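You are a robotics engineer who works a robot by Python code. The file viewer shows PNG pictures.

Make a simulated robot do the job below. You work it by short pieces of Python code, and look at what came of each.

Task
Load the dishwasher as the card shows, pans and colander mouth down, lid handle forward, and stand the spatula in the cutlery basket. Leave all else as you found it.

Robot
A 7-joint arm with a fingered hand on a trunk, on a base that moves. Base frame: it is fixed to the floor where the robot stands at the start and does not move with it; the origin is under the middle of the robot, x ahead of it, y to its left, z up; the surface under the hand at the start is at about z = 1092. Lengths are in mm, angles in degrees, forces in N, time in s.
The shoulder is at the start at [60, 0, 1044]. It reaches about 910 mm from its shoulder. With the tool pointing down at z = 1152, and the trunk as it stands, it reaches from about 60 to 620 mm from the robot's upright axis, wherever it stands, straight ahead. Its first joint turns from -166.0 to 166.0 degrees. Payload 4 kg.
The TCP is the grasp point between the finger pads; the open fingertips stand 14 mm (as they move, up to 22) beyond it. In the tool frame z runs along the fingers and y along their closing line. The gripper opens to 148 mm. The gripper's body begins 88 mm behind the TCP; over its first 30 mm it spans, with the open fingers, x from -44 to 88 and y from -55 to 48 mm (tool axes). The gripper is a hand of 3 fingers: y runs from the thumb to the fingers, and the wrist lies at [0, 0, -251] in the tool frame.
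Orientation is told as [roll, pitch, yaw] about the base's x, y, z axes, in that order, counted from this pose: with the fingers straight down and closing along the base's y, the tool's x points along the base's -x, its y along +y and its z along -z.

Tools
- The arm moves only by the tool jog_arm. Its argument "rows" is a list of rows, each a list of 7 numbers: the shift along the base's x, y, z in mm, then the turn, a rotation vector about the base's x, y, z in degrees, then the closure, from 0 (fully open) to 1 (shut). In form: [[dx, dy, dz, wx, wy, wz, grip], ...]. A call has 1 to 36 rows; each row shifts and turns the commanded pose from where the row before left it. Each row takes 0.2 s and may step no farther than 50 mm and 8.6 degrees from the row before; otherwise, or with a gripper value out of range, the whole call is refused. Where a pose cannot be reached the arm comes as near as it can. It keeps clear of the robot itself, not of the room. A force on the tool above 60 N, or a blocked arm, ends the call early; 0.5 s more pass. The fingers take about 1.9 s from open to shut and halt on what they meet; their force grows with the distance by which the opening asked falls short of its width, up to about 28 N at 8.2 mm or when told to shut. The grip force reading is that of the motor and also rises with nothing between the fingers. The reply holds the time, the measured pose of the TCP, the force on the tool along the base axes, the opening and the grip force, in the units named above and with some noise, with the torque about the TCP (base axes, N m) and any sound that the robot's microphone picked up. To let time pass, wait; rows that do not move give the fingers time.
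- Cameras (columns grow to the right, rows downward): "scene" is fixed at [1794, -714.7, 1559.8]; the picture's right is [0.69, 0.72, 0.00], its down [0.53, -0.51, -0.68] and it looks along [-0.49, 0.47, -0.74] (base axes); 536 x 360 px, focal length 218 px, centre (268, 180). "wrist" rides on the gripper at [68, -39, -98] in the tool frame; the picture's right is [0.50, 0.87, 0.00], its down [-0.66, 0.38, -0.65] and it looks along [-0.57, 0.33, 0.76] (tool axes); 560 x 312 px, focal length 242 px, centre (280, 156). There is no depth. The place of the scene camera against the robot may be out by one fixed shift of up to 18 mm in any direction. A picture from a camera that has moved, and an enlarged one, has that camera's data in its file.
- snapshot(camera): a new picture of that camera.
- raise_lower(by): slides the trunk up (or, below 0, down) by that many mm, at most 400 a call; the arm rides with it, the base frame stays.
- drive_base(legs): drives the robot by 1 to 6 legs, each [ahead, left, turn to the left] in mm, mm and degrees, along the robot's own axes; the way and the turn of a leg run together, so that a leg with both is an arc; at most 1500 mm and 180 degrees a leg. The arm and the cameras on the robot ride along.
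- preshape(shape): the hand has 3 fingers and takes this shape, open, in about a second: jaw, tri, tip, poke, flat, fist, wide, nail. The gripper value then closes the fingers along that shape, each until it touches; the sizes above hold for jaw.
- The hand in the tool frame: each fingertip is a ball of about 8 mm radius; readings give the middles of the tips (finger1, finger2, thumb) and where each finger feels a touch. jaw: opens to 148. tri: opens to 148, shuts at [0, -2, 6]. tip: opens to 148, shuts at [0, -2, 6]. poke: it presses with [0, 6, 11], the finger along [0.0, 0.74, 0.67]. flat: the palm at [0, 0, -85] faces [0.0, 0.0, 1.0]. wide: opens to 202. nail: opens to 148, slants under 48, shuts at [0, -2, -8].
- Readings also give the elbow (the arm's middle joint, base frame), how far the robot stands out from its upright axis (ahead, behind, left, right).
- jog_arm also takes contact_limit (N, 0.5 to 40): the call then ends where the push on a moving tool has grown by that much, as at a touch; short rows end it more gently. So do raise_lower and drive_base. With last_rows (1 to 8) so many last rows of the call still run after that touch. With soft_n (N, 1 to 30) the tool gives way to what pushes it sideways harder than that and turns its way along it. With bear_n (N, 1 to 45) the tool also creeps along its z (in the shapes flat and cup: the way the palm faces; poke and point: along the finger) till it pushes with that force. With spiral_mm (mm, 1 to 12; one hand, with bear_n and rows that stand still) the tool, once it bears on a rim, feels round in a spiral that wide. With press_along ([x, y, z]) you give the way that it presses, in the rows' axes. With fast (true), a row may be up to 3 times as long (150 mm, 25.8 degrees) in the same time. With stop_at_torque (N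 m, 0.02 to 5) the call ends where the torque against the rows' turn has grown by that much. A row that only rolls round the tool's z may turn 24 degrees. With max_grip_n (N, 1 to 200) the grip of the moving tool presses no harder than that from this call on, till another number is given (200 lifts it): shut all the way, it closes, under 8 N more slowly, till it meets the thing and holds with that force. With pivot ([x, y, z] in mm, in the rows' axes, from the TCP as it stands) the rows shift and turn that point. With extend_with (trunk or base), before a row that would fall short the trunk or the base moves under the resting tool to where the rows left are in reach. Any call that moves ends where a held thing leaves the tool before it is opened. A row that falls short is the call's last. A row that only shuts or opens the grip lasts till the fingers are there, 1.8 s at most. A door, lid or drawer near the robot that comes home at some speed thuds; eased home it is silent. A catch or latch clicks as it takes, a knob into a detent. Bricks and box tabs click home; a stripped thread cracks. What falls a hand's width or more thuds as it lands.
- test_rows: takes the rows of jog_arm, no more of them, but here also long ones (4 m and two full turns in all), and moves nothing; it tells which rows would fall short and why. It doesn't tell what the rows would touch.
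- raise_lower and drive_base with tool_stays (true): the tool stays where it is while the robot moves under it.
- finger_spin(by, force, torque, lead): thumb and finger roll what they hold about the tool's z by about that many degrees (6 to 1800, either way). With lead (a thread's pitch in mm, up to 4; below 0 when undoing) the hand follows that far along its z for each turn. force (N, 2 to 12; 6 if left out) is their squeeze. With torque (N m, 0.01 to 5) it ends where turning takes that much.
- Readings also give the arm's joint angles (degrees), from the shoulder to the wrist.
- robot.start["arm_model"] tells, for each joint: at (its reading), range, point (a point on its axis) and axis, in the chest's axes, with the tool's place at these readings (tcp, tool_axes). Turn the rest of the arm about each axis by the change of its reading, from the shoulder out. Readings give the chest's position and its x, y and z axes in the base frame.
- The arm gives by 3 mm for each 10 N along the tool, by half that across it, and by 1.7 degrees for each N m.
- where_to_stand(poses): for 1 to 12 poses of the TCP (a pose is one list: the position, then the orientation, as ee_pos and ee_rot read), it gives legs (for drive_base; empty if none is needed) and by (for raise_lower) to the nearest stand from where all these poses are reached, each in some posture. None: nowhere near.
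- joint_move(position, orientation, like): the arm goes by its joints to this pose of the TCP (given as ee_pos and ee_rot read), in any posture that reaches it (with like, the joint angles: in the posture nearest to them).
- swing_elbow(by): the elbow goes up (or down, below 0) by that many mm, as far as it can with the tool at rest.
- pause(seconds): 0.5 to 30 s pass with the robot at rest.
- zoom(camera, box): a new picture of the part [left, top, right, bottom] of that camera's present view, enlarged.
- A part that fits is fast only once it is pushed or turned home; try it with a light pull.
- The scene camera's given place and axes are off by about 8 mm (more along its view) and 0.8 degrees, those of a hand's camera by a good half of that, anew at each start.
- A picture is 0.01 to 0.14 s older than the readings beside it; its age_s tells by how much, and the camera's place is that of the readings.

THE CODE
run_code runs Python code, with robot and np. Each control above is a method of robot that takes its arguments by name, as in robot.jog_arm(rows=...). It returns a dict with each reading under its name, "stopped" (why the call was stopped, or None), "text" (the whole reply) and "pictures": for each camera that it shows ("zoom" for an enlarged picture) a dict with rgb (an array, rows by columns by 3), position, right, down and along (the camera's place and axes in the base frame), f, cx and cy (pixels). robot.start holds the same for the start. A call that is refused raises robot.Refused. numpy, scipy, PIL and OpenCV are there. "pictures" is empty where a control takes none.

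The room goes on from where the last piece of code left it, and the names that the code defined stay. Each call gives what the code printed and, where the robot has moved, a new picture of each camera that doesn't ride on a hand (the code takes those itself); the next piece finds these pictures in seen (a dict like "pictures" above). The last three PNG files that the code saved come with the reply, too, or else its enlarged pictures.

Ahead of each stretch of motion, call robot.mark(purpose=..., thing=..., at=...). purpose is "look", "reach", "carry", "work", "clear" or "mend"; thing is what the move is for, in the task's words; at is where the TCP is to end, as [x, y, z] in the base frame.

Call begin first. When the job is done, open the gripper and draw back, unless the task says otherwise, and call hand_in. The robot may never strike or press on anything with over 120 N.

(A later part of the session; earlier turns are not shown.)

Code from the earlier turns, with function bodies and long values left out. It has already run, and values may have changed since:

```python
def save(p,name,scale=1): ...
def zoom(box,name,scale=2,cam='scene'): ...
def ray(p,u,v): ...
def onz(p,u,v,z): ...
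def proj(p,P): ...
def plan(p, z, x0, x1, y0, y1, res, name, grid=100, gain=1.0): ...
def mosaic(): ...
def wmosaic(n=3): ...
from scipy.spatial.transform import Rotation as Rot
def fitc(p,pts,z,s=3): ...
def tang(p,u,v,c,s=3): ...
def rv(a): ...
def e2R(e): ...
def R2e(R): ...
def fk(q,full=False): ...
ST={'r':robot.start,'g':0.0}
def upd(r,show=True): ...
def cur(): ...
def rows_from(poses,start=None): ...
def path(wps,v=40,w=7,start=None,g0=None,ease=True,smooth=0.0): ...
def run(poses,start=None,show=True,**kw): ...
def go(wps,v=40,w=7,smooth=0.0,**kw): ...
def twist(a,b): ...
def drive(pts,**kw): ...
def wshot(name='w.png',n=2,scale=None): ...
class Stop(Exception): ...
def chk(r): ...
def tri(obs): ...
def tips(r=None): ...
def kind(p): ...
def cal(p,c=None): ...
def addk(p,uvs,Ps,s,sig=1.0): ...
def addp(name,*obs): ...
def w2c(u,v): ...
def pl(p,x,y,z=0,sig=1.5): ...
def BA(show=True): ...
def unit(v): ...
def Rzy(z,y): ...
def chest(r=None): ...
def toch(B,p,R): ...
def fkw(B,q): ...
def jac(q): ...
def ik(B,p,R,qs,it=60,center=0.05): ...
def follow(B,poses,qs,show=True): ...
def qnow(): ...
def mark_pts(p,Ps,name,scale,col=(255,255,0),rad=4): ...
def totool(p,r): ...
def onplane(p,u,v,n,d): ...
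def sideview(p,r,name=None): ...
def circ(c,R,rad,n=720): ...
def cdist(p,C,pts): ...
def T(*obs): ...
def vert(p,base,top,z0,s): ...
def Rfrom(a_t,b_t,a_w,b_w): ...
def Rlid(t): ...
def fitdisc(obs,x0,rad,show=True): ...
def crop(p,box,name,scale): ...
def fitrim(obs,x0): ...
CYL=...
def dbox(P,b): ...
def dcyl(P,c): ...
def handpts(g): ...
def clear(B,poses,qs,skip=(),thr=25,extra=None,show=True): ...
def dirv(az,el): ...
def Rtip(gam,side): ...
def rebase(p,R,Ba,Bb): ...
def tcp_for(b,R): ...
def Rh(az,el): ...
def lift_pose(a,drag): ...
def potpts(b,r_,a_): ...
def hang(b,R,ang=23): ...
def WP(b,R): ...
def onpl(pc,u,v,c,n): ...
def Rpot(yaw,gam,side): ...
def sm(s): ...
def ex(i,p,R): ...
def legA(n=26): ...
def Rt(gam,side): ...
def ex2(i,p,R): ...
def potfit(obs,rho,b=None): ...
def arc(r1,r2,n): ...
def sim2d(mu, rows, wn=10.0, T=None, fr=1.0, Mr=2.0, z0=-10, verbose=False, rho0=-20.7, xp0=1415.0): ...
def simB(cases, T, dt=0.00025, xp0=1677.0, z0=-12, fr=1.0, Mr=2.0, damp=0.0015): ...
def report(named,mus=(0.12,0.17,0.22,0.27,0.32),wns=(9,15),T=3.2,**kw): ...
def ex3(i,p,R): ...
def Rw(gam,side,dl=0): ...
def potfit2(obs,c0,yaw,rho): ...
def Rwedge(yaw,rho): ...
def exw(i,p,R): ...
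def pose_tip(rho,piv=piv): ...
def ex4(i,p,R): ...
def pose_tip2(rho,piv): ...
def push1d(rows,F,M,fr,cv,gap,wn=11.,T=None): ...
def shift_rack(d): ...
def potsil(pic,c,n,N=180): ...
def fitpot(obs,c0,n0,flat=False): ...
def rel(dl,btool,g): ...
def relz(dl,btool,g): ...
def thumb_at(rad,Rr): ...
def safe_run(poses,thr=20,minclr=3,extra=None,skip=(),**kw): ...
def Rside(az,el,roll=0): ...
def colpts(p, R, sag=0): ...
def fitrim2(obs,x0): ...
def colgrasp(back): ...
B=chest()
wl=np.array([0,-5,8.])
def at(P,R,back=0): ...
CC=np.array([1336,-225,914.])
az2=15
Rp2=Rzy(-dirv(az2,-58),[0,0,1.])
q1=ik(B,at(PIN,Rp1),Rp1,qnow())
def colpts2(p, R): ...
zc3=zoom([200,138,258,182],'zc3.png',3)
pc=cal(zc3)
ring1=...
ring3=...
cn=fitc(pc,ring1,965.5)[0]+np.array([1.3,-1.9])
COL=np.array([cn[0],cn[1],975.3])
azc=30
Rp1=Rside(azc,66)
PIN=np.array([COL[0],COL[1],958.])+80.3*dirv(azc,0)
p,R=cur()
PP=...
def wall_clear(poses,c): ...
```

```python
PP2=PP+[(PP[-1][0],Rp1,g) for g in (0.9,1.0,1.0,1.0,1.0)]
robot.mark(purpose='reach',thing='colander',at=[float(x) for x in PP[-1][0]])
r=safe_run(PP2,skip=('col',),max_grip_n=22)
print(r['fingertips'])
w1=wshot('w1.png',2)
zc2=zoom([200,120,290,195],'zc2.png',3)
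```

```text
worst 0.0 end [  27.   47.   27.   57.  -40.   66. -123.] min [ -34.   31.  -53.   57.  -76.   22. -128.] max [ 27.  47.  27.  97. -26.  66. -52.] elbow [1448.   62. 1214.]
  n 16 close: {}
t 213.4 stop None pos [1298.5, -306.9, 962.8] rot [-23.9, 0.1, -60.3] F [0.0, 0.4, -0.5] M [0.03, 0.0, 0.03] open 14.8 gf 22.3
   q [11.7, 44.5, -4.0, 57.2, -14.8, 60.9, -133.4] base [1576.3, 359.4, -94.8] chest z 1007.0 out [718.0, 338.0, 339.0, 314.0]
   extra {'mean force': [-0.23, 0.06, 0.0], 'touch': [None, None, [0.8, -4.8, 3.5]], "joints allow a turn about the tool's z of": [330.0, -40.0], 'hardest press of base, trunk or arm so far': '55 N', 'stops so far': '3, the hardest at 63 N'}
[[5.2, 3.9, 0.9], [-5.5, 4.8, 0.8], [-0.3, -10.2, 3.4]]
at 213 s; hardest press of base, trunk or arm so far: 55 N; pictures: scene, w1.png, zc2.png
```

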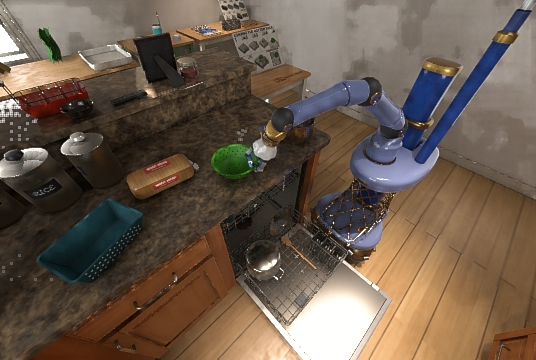

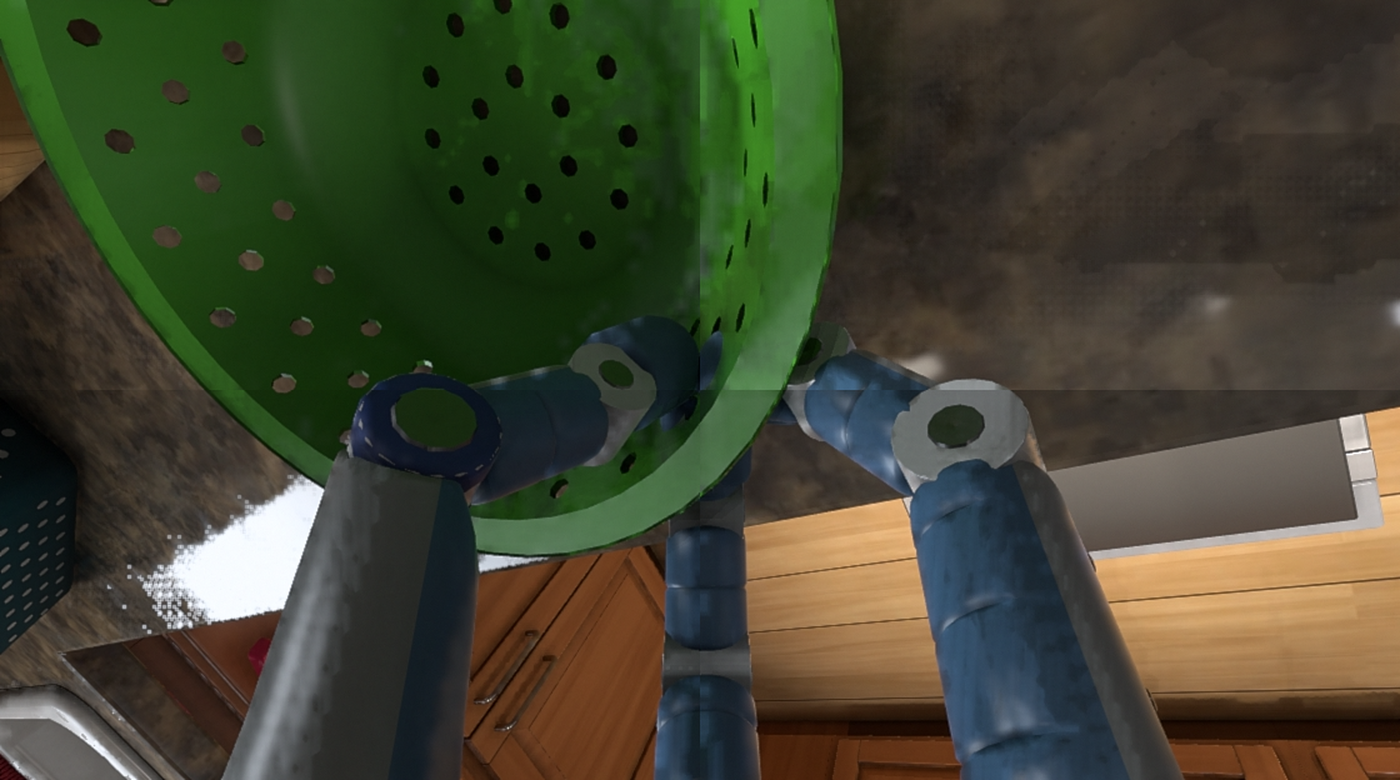

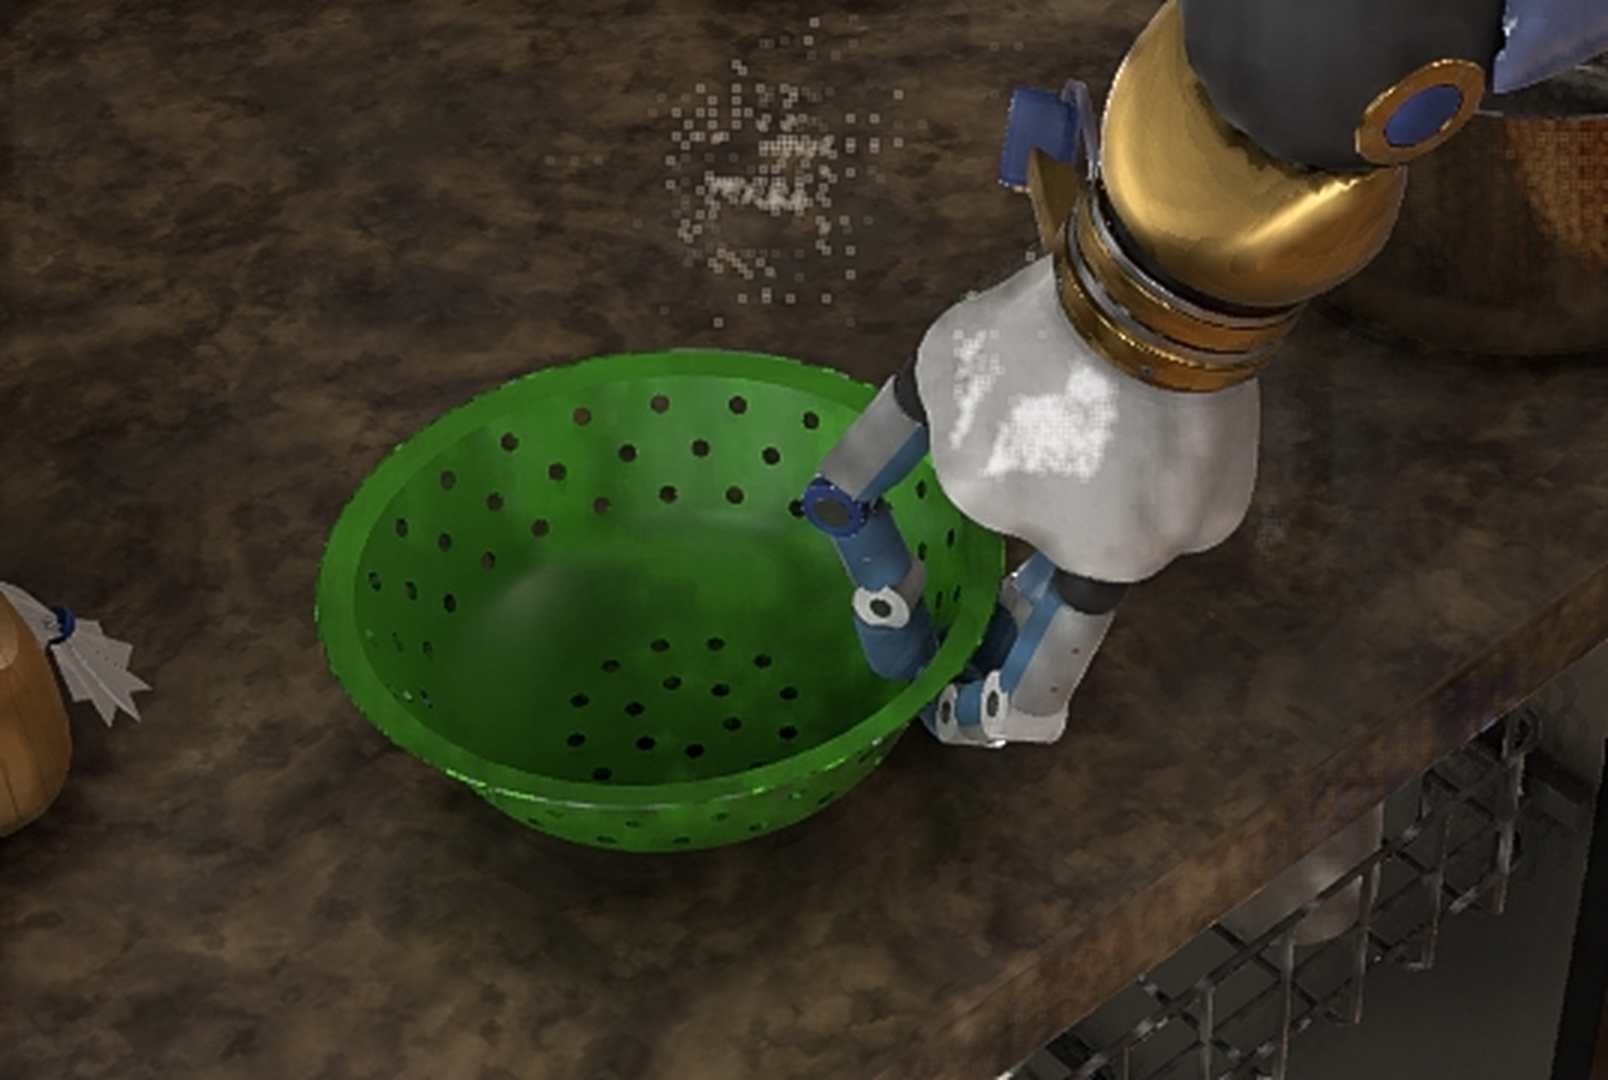

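```python
p,R=cur()
PQ=path([(p+np.array([4,-3,42]),R,1.0),(p+np.array([70,-4,70]),R,1.0),(np.array([1440,-300,1040.]),Rside(azc,60,8),1.0)],v=24,smooth=1.2)
robot.mark(purpose='carry',thing='colander',at=[float(x) for x in PQ[-1][0]])
r=safe_run(PQ,skip=('col',),extra=lambda i,p,R: colpts2(p,R))
print(r['fingertips'])
w1=wshot('w1.png',2)
zc2=zoom([215,115,335,215],'zc2.png',3)
```

```text
worst 0.0 end [   7.   33.   15.   66.  -36.   69. -102.] min [   7.   33.    0.   51.  -36.   63. -132.] max [  15.   44.   15.   66.  -18.   73. -102.] elbow [1540.   88. 1270.]
  n 9 close: {'counter': (10, 'held', 0)}
t 215.7 stop None pos [1441.1, -300.2, 1040.9] rot [-29.7, -4.2, -66.8] F [-0.1, 0.0, -0.9] M [-0.01, -0.07, 0.01] open 14.7 gf 21.9
   q [-6.6, 32.5, -7.3, 66.7, -22.7, 65.1, -109.2] base [1576.3, 359.4, -94.8] chest z 1007.0 out [697.0, 338.0, 339.0, 314.0]
   extra {'touch': [None, None, [0.1, -4.9, 3.1]], "joints allow a turn about the tool's z of": [320.0, -70.0], 'hardest press of base, trunk or arm so far': '55 N', 'stops so far': '3, the hardest at 63 N'}
[[5.2, 3.9, 0.9], [-5.5, 4.8, 0.8], [-0.3, -10.2, 3.4]]
at 216 s; hardest press of base, trunk or arm so far: 55 N; pictures: scene, w1.png, zc2.png
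```

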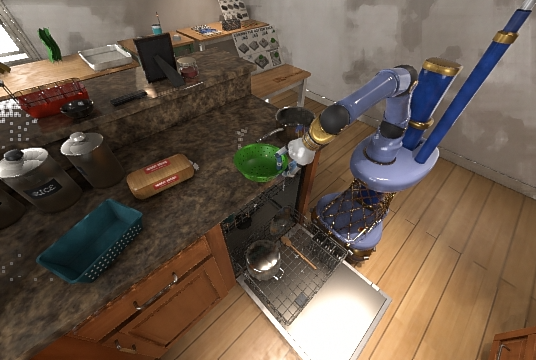

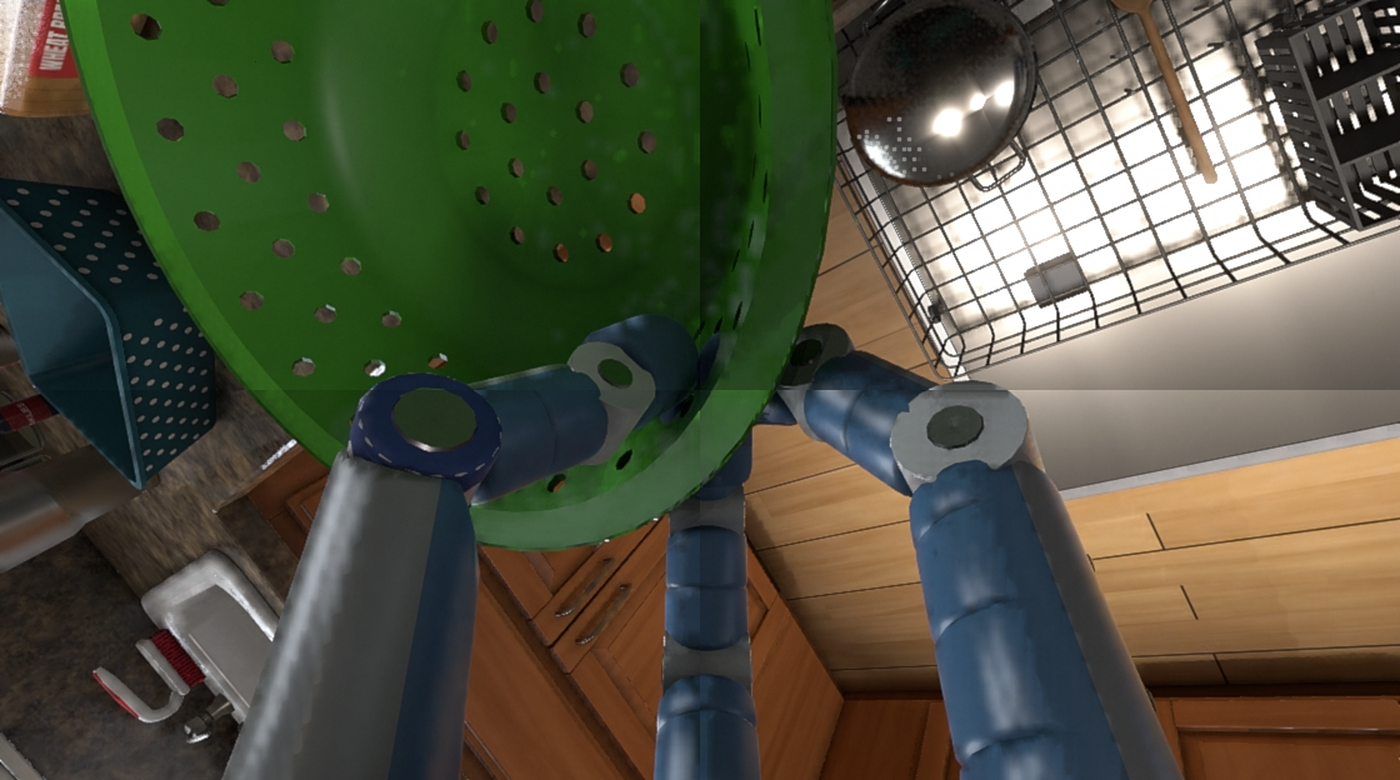

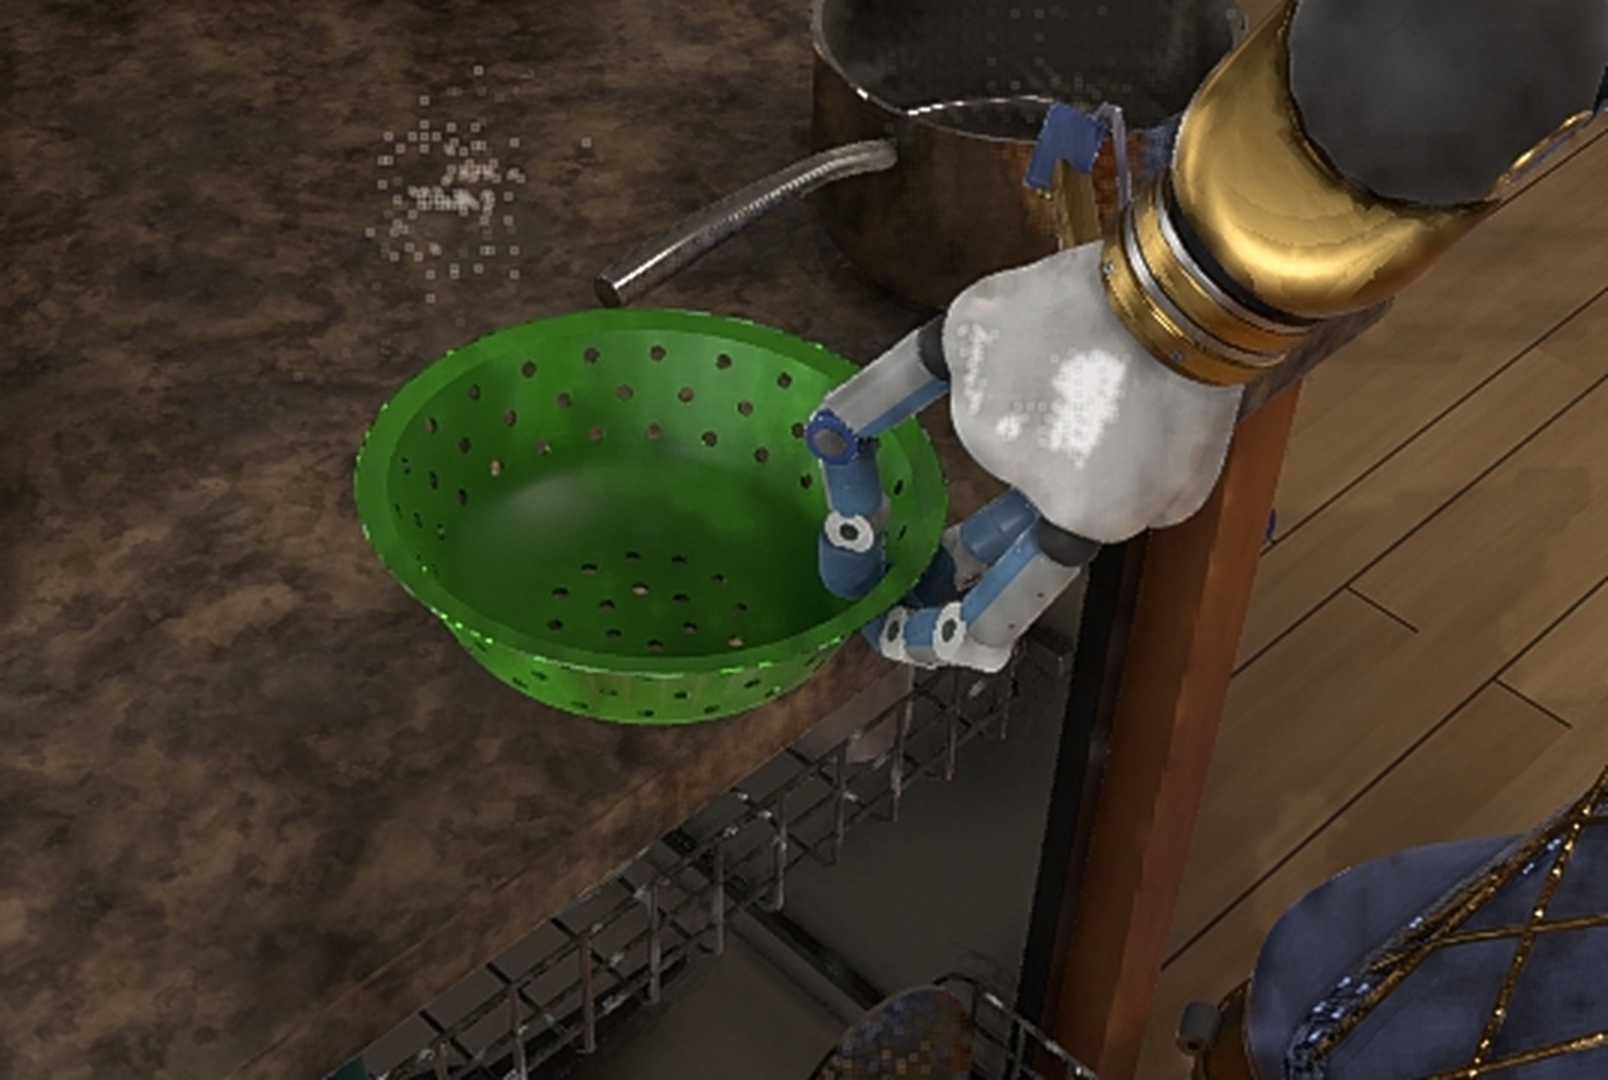

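```python
def colpts3(p,R):
    an=np.linspace(0,2*np.pi,24,endpoint=False); ring=np.c_[np.cos(an),np.sin(an),0*an]
    P=np.r_[ring*97+[0,0,20],ring*76+[0,0,-10],ring*58+[0,0,-44]]-80.3*dirv(0,0)
    sag=6*(R@(Rside(0,66).T@[0,0,1.]))[2]
    return p+(wl+P@rv([0,-sag,0]).T@Rside(0,66))@R.T
az2=15; CC=np.array([1337,-222,914.]); PIN2=CC+[0,0,20]+80.3*dirv(az2,0); Rp2=Rside(az2,-58,180)
p,R=cur(); Pst=p+R@wl
PR=[]; n_=28
for i in range(1,n_+1):
    u=i/n_; s=np.interp(u,[0,1/n_,2/n_,1-2/n_,1-1/n_,1],[0,.015,.05,.95,.985,1])
    Rr=Rside(azc+(az2-azc)*s+10*np.sin(np.pi*s),60-118*s,8+172*s)
    P=Pst*(1-s)+(PIN2+[12,0,68])*s+np.array([55,0,25])*np.sin(np.pi*s)
    PR.append((at(P,Rr),Rr,1.0))
rows=rows_from(PR); print(max(np.linalg.norm(x[3:6]) for x in rows))
Q=clear(chest(),PR,qnow(),thr=40,skip=('col',),extra=lambda i,p,R: colpts3(p,R))
PS=path([(at(PIN2,Rp2),Rp2,1.0)],v=12,start=PR[-1][:2],g0=1)
Q2=clear(chest(),PS,Q[-1],thr=40,skip=('col',))
print(robot.test_rows(rows=rows_from(PR+PS))['text'])
```

```text
7.867547866908167
worst 0.0 end [-52. 112. -75.  91. -53.  74. 154.] min [ -63.   25.  -75.   69.  -86.   49. -104.] max [ -7. 112.  -7. 110. -25.  74. 154.] elbow [1777.   64.  874.]
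  n 28 close: {'counter': (-7, 'held', 20), 'tubtop': (35, 'held', 21), 'panh': (34, 'held', 27)}
worst 0.5 end [-48. 118. -73.  82. -49.  81. 153.] min [-52. 113. -75.  82. -52.  74. 153.] max [-48. 118. -73.  90. -48.  81. 153.] elbow [1749.   63.  840.]
  n 7 close: {'counter': (20, 'thumb2', 6)}
every row is in reach
fingertips at the last pose, as now bent (base frame): [[1426.0, -203.0, 933.0], [1424.0, -193.0, 933.0], [1412.0, -201.0, 927.0]]
at 216 s; hardest press of base, trunk or arm so far: 55 N; pictures: scene
```

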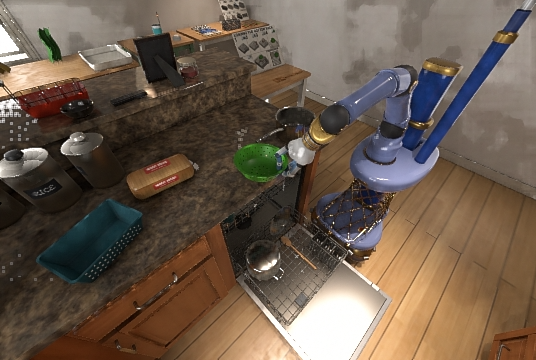

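```python
PR=[]
for i in range(1,n_+1):
    u=i/n_; s=np.interp(u,[0,1/n_,2/n_,1-2/n_,1-1/n_,1],[0,.015,.05,.95,.985,1])
    Rr=Rside(azc+(az2-azc)*s+10*np.sin(np.pi*s),60-118*s,8+172*s)
    P=Pst*(1-s)+(PIN2+[12,0,68])*s+np.array([55,0,0])*np.sin(np.pi*s)+np.array([0,0,62])*np.sin(np.pi*s**1.5)
    PR.append((at(P,Rr),Rr,1.0))
Q=clear(chest(),PR,qnow(),thr=40,skip=('col',),extra=lambda i,p,R: colpts3(p,R))
robot.mark(purpose='carry',thing='colander',at=[float(x) for x in at(PIN2,Rp2)])
r=safe_run(PR,skip=('col',))
print(r['fingertips'],r['elbow'])
w1=wshot('w1.png',2)
zc2=zoom([235,115,345,215],'zc2.png',3)
```

```text
worst 0.0 end [-52. 111. -74.  91. -55.  75. 155.] min [ -64.   25.  -74.   69.  -87.   50. -104.] max [ -7. 111.  -7. 110. -25.  75. 155.] elbow [1777.   62.  879.]
  n 28 close: {'counter': (24, 'held', 25), 'panh': (34, 'held', 27)}
worst 0.0 end [-52. 111. -74.  91. -55.  75. 155.] min [ -64.   25.  -74.   69.  -87.   50. -104.] max [ -7. 111.  -7. 110. -25.  75. 155.] elbow [1777.   62.  879.]
  n 28 close: {}
t 221.8 stop None pos [1433.3, -197.9, 998.5] rot [147.6, -0.3, 105.0] F [-0.9, -0.3, -1.2] M [0.03, -0.1, -0.02] open 14.3 gf 21.9
   q [-42.4, 91.5, -53.6, 91.1, -76.8, 95.5, 163.7] base [1576.3, 359.4, -94.7] chest z 1010.0 out [650.0, 338.0, 340.0, 314.0]
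   extra {'touch': [[20.8, 8.2, -18.8], None, [-1.3, -5.0, 4.1]], "joints allow a turn about the tool's z of": [10.0, -330.0], 'hardest press of base, trunk or arm so far': '55 N', 'stops so far': '3, the hardest at 63 N'}
[[4.6, 4.2, 0.8], [-6.5, 3.0, 2.2], [-0.3, -10.2, 3.4]] [1752.0, 17.4, 978.0]
at 222 s; hardest press of base, trunk or arm so far: 55 N; pictures: scene, w1.png, zc2.png
```

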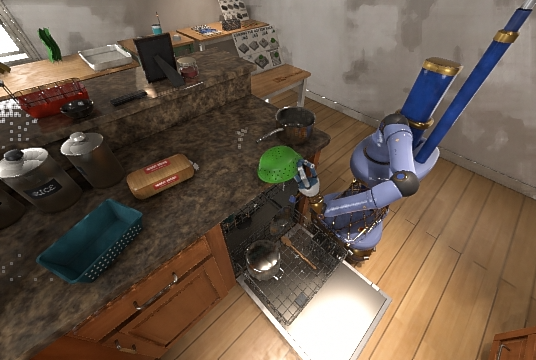

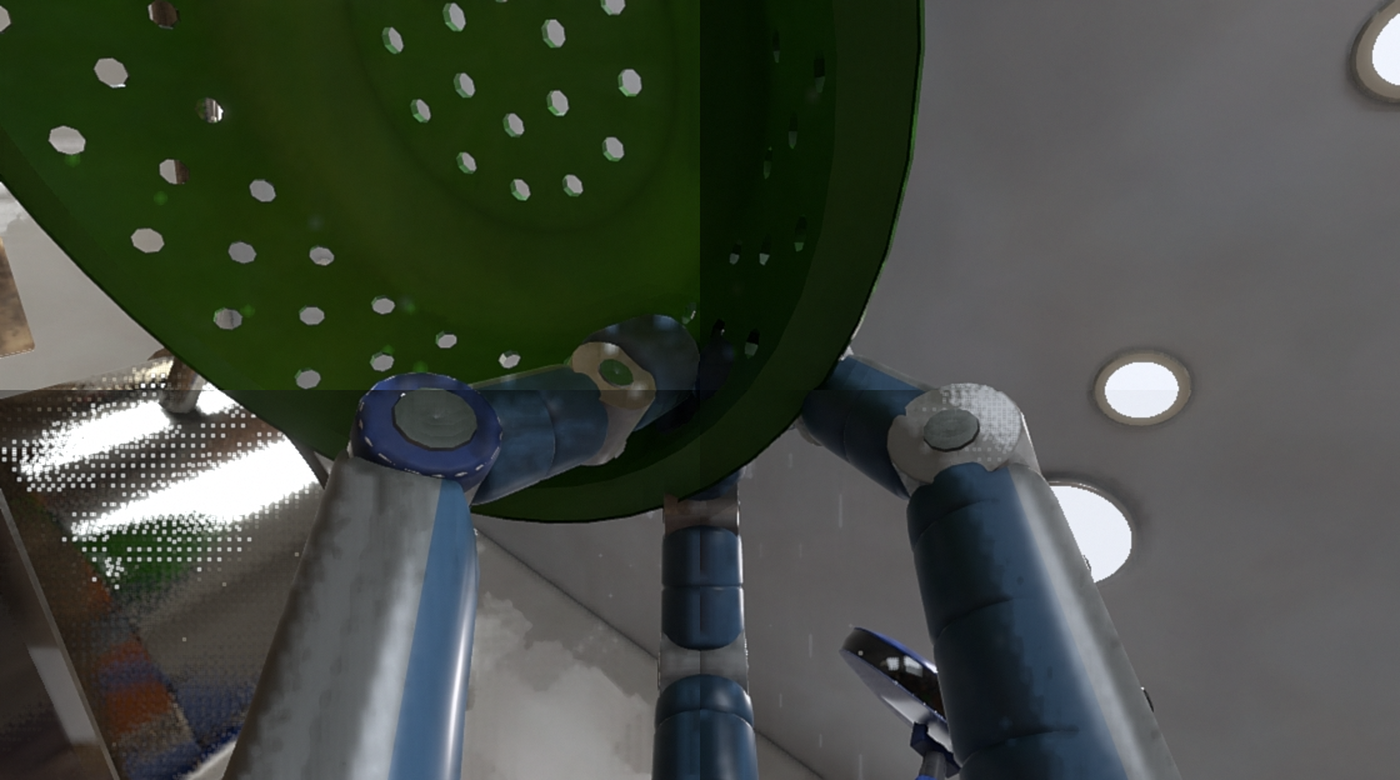

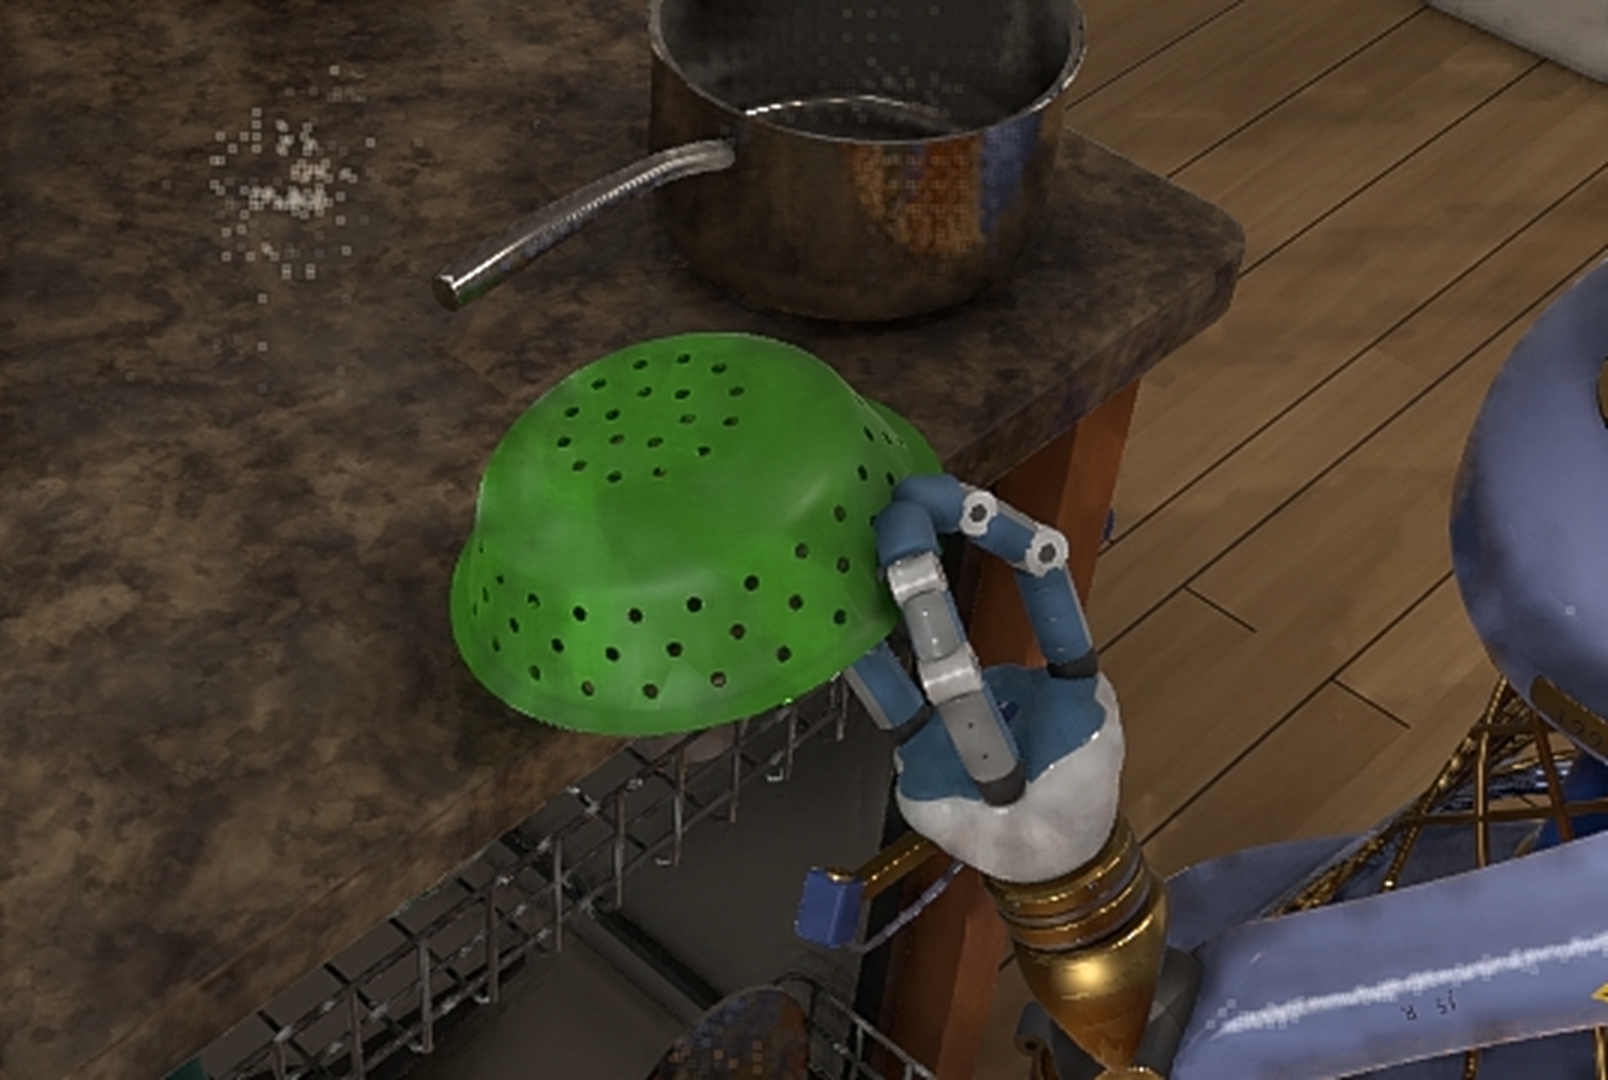

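```python
sq=[(470,535),(452,590),(462,660),(510,710),(580,732),(660,735),(740,720),(800,695),(860,657),(940,465),(915,428),(875,402)]
sw_=[(0,185),(80,280),(160,355),(240,410),(480,515),(560,523),(650,507),(740,467),(800,410),(850,345),(890,250),(915,150),(925,40)]
p,R=cur(); n0=dirv(az2,-74)
t=unit(np.cross([0,0,1.],n0))
c,Rn=fitdisc([(zc2,sq,3,1),(w1,sw_,1.25,1.5)],(p+R@wl-80*dirv(az2,16)+20*n0,np.c_[t,np.cross(n0,t),n0]),96)
n=Rn[:,2]; print('tilt',np.degrees(np.arccos(-n[2])),'az',np.degrees(np.arctan2(n[1],n[0])))
C=circ(c,Rn,96); print('lowest',C[C[:,2].argmin()].round(1),'highest',C[C[:,2].argmax()].round(1))
pin=p+R@wl; d=pin-c; print('pinch height over rim plane',-d@n,'radial',np.linalg.norm(d-n*(d@n)))
pc=cal(zc2); print('counter edge',[onz(pc,u/3,v/3,914).round() for u,v in [(1210,275),(1000,440),(560,750),(200,1030)]])
```

```text
centre [1363.6 -230.8  958.5] n [ 0.237  0.192 -0.952] rms 1.15
tilt 17.76263509202647 az 39.07520983072381
lowest [1292.6 -288.3  929.2] highest [1434.7 -173.2  987.7]
pinch height over rim plane 21.55895242030196 radial 78.72662948605274
counter edge [array([1369.,  105.,  914.]), array([1376.,  -54.,  914.]), array([1376., -310.,  914.]), array([1384., -483.,  914.])]
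at 222 s; hardest press of base, trunk or arm so far: 55 N; pictures: none, as the robot has not moved
```

```python
Rp3=rv(-7*dirv(az2,0))@Rside(az2,-60,180)
PIN2=np.array([1335,-222,935.])+79*dirv(az2,0)
PS=path([(at(PIN2+[5,0,36],Rp3),Rp3,1.0),(at(PIN2,Rp3),Rp3,1.0)],v=11,w=3,smooth=1)
pe=PS[-1][0]; wd=unit(-Rp3[:,2]+[0,0,-0.15])
PT_=[(pe,Rp3,0.80),(pe,Rp3,0.80),(pe+wd*10,Rp3,0.78),(pe+wd*28,Rp3,0.76),(pe+wd*48+[4,0,0],Rp3,0.74)]
print(robot.test_rows(rows=rows_from(PS+PT_))['text'])
Q=clear(chest(),PS+PT_,qnow(),thr=30,skip=('col',))
robot.mark(purpose='carry',thing='colander',at=[float(x) for x in pe])
r=chk(run(PS))
zc2=zoom([235,115,345,215],'zc2.png',3)
```

```text
every row is in reach
fingertips at the last pose, as now bent (base frame): [[1450.0, -202.0, 890.0], [1446.0, -193.0, 890.0], [1436.0, -202.0, 885.0]]
worst 3.7 end [-42. 118. -70.  65. -47.  97. 152.] min [-45.  97. -75.  65. -71.  87. 152.] max [-42. 118. -59.  90. -45.  97. 162.] elbow [1720.   46.  841.]
  n 13 close: {'counter': (10, 'thumb0', 8)}
t 223.9 stop None pos [1420.5, -201.5, 929.8] rot [150.6, 6.9, 105.2] F [1.5, -0.2, 1.1] M [0.02, 0.04, -0.01] open 13.8 gf 21.4
   q [-35.0, 104.0, -55.0, 71.6, -66.9, 102.5, 162.3] base [1576.4, 359.4, -94.7] chest z 1013.1 out [670.0, 338.0, 340.0, 314.0]
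   extra {'touch': [None, None, [-0.6, -4.7, 3.2]], "joints allow a turn about the tool's z of": [20.0, -330.0], 'hardest press of base, trunk or arm so far': '55 N', 'stops so far': '3, the hardest at 63 N'}
at 224 s; hardest press of base, trunk or arm so far: 55 N; pictures: scene, zc2.png
```

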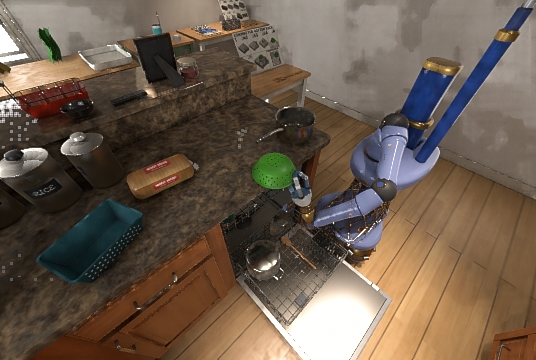

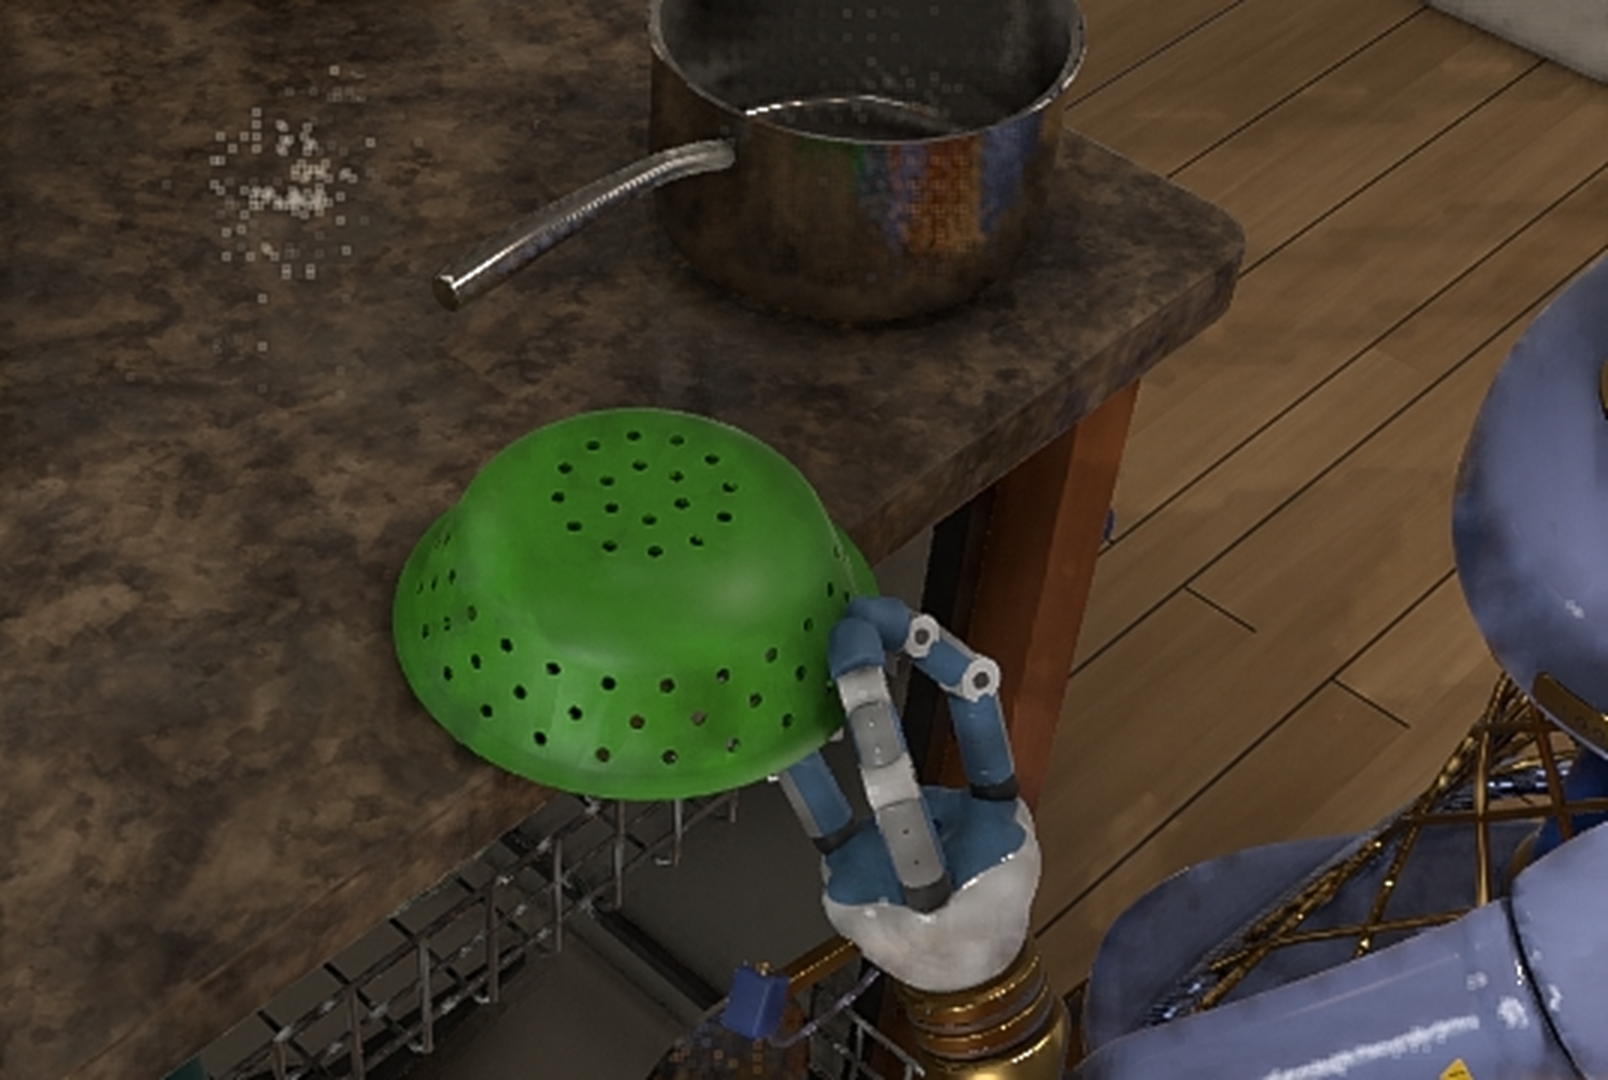

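```python
CC=np.array([1336,-222,914.]); CYL['col']=(CC[0],CC[1],97,914,926); CYL['col2']=(CC[0],CC[1],78,914,977)
Rtop=Rzy(-dirv(74,82),[-1,0,0])
W=[(np.array([1500,-196,885.]),Rside(az2,-40,180),0.7),(np.array([1530,-200,985.]),Rside(az2+5,0,180),0.55),(np.array([1450,-210,1070.]),Rside(az2+10,48,175),0.3),(np.array([1340,-212,1030.]),Rtop,0.0)]
PU=path(W,v=36,w=8,start=PT_[-1][:2],g0=0.74,smooth=2)
Q=clear(chest(),PU,Q[-1],thr=40); print(len(PT_+PU)); print(robot.test_rows(rows=rows_from(PT_+PU))['text'])
robot.mark(purpose='clear',thing='colander',at=[float(x) for x in PT_[-1][0]])
r=chk(run(PT_))
zc2=zoom([235,115,345,215],'zc2.png',2)
```

```text
worst 0.0 end [ -2.  35. -39.  67.  25.  78.  51.] min [-78.  25. -77.  67. -45.  38.  51.] max [ -2. 118. -39. 108.  25.  93. 151.] elbow [1540.   85. 1273.]
  n 21 close: {'counter': (39, 'thumb0', 0), 'col': (26, 'thumb0', 0), 'col2': (28, 'f20', 20), 'panh': (40, 'f20', 20)}
26
every row is in reach
fingertips at the last pose, as now bent (base frame): [[1336.0, -215.0, 1030.0], [1337.0, -205.0, 1028.0], [1350.0, -212.0, 1027.0]]
t 225.4 stop None pos [1446.7, -196.9, 887.1] rot [149.5, 7.2, 104.6] F [0.2, 0.4, 0.5] M [-0.04, 0.03, -0.01] open 37.5 gf 0.0
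   q [-35.7, 108.0, -52.4, 65.0, -64.3, 107.0, 159.2] base [1576.3, 359.4, -94.8] chest z 1013.0 out [663.0, 338.0, 339.0, 314.0]
   extra {"joints allow a turn about the tool's z of": [20.0, -330.0], 'hardest press of base, trunk or arm so far': '55 N', 'stops so far': '3, the hardest at 63 N'}
at 225 s; hardest press of base, trunk or arm so far: 55 N; pictures: scene, zc2.png
```

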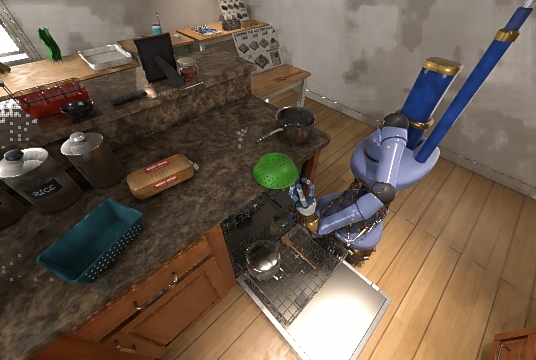

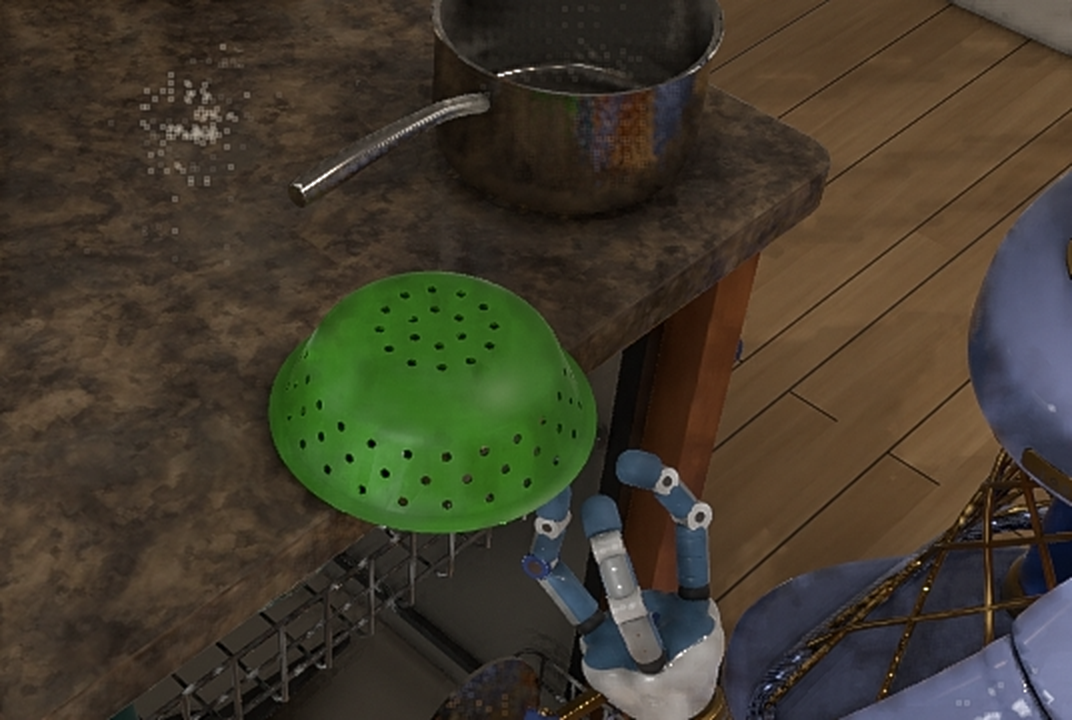

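```python
pc=cal(zc2)
print(fitc(pc,[(300,345),(275,385),(270,420),(290,470),(340,510),(400,530),(460,531),(520,518),(570,480),(596,425),(590,385),(567,352)],915,2))
print(fitc(pc,[(404,295),(431,289),(461,294),(484,307),(494,325),(490,345),(470,361),(442,367),(411,363),(389,349),(379,329),(386,309)],978,2))
cn=fitc(pc,[(300,345),(275,385),(270,420),(290,470),(340,510),(400,530),(460,531),(520,518),(570,480),(596,425),(590,385),(567,352)],915,2)[0]
CC=np.array([cn[0]-1,cn[1]+0.5,914.]); CYL['col']=(CC[0],CC[1],97,914,926); CYL['col2']=(CC[0],CC[1],78,914,977)
W[-1]=(CC+[0,0,30]+85*dirv(74,82),Rtop,0.0)
PU=path(W,v=36,w=8,smooth=2)
robot.mark(purpose='reach',thing='colander',at=[float(x) for x in CC+[0,0,30]])
r=chk(safe_run(PU,thr=35))
r=chk(upd(robot.preshape(shape='wide'))); ST['g']=0.0; print(r['fingertips'])
w1=wshot('w1.png',2)
zc2=zoom([225,105,335,205],'zc2.png',3)
```

```text
(array([1348.1, -235.2]), np.float64(191.1), np.float64(0.58))
(array([1347.7, -235. ]), np.float64(64.3), np.float64(0.22))
worst 0.0 end [ -3.  36. -38.  65.  24.  78.  53.] min [-77.  25. -75.  65. -58.  39.  53.] max [ -3. 109. -38. 108.  24. 100. 157.] elbow [1542.   80. 1269.]
  n 21 close: {'col': (18, 'f10', 0), 'col2': (27, 'f20', 20)}
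t 230.1 stop None pos [1348.5, -224.1, 1030.0] rot [2.5, 7.8, 89.9] F [0.3, 0.3, -0.3] M [0.02, -0.01, -0.02] open 144.4 gf 0.0
   q [4.7, 33.5, -24.4, 64.8, 15.3, 76.4, 58.3] base [1576.4, 359.4, -94.7] chest z 1013.0 out [687.0, 338.0, 340.0, 314.0]
   extra {"joints allow a turn about the tool's z of": [130.0, -250.0], 'hardest press of base, trunk or arm so far': '55 N', 'stops so far': '3, the hardest at 63 N'}
t 231.0 stop None pos [1348.6, -224.0, 1030.0] rot [2.4, 7.8, 90.0] F [-0.8, -0.7, 0.5] M [-0.03, -0.03, 0.01] open 202.1 gf 0.0
   q [4.7, 33.5, -24.4, 64.8, 15.3, 76.4, 58.3] base [1576.3, 359.4, -94.8] chest z 1013.0 out [710.0, 338.0, 339.0, 314.0]
   extra {'hardest press of base, trunk or arm so far': '55 N', 'stops so far': '3, the hardest at 63 N'}
[[94.6, 55.3, -10.5], [-95.0, 55.0, -11.6], [0.4, -108.7, -13.0]]
at 231 s; hardest press of base, trunk or arm so far: 55 N; pictures: scene, w1.png, zc2.png
```

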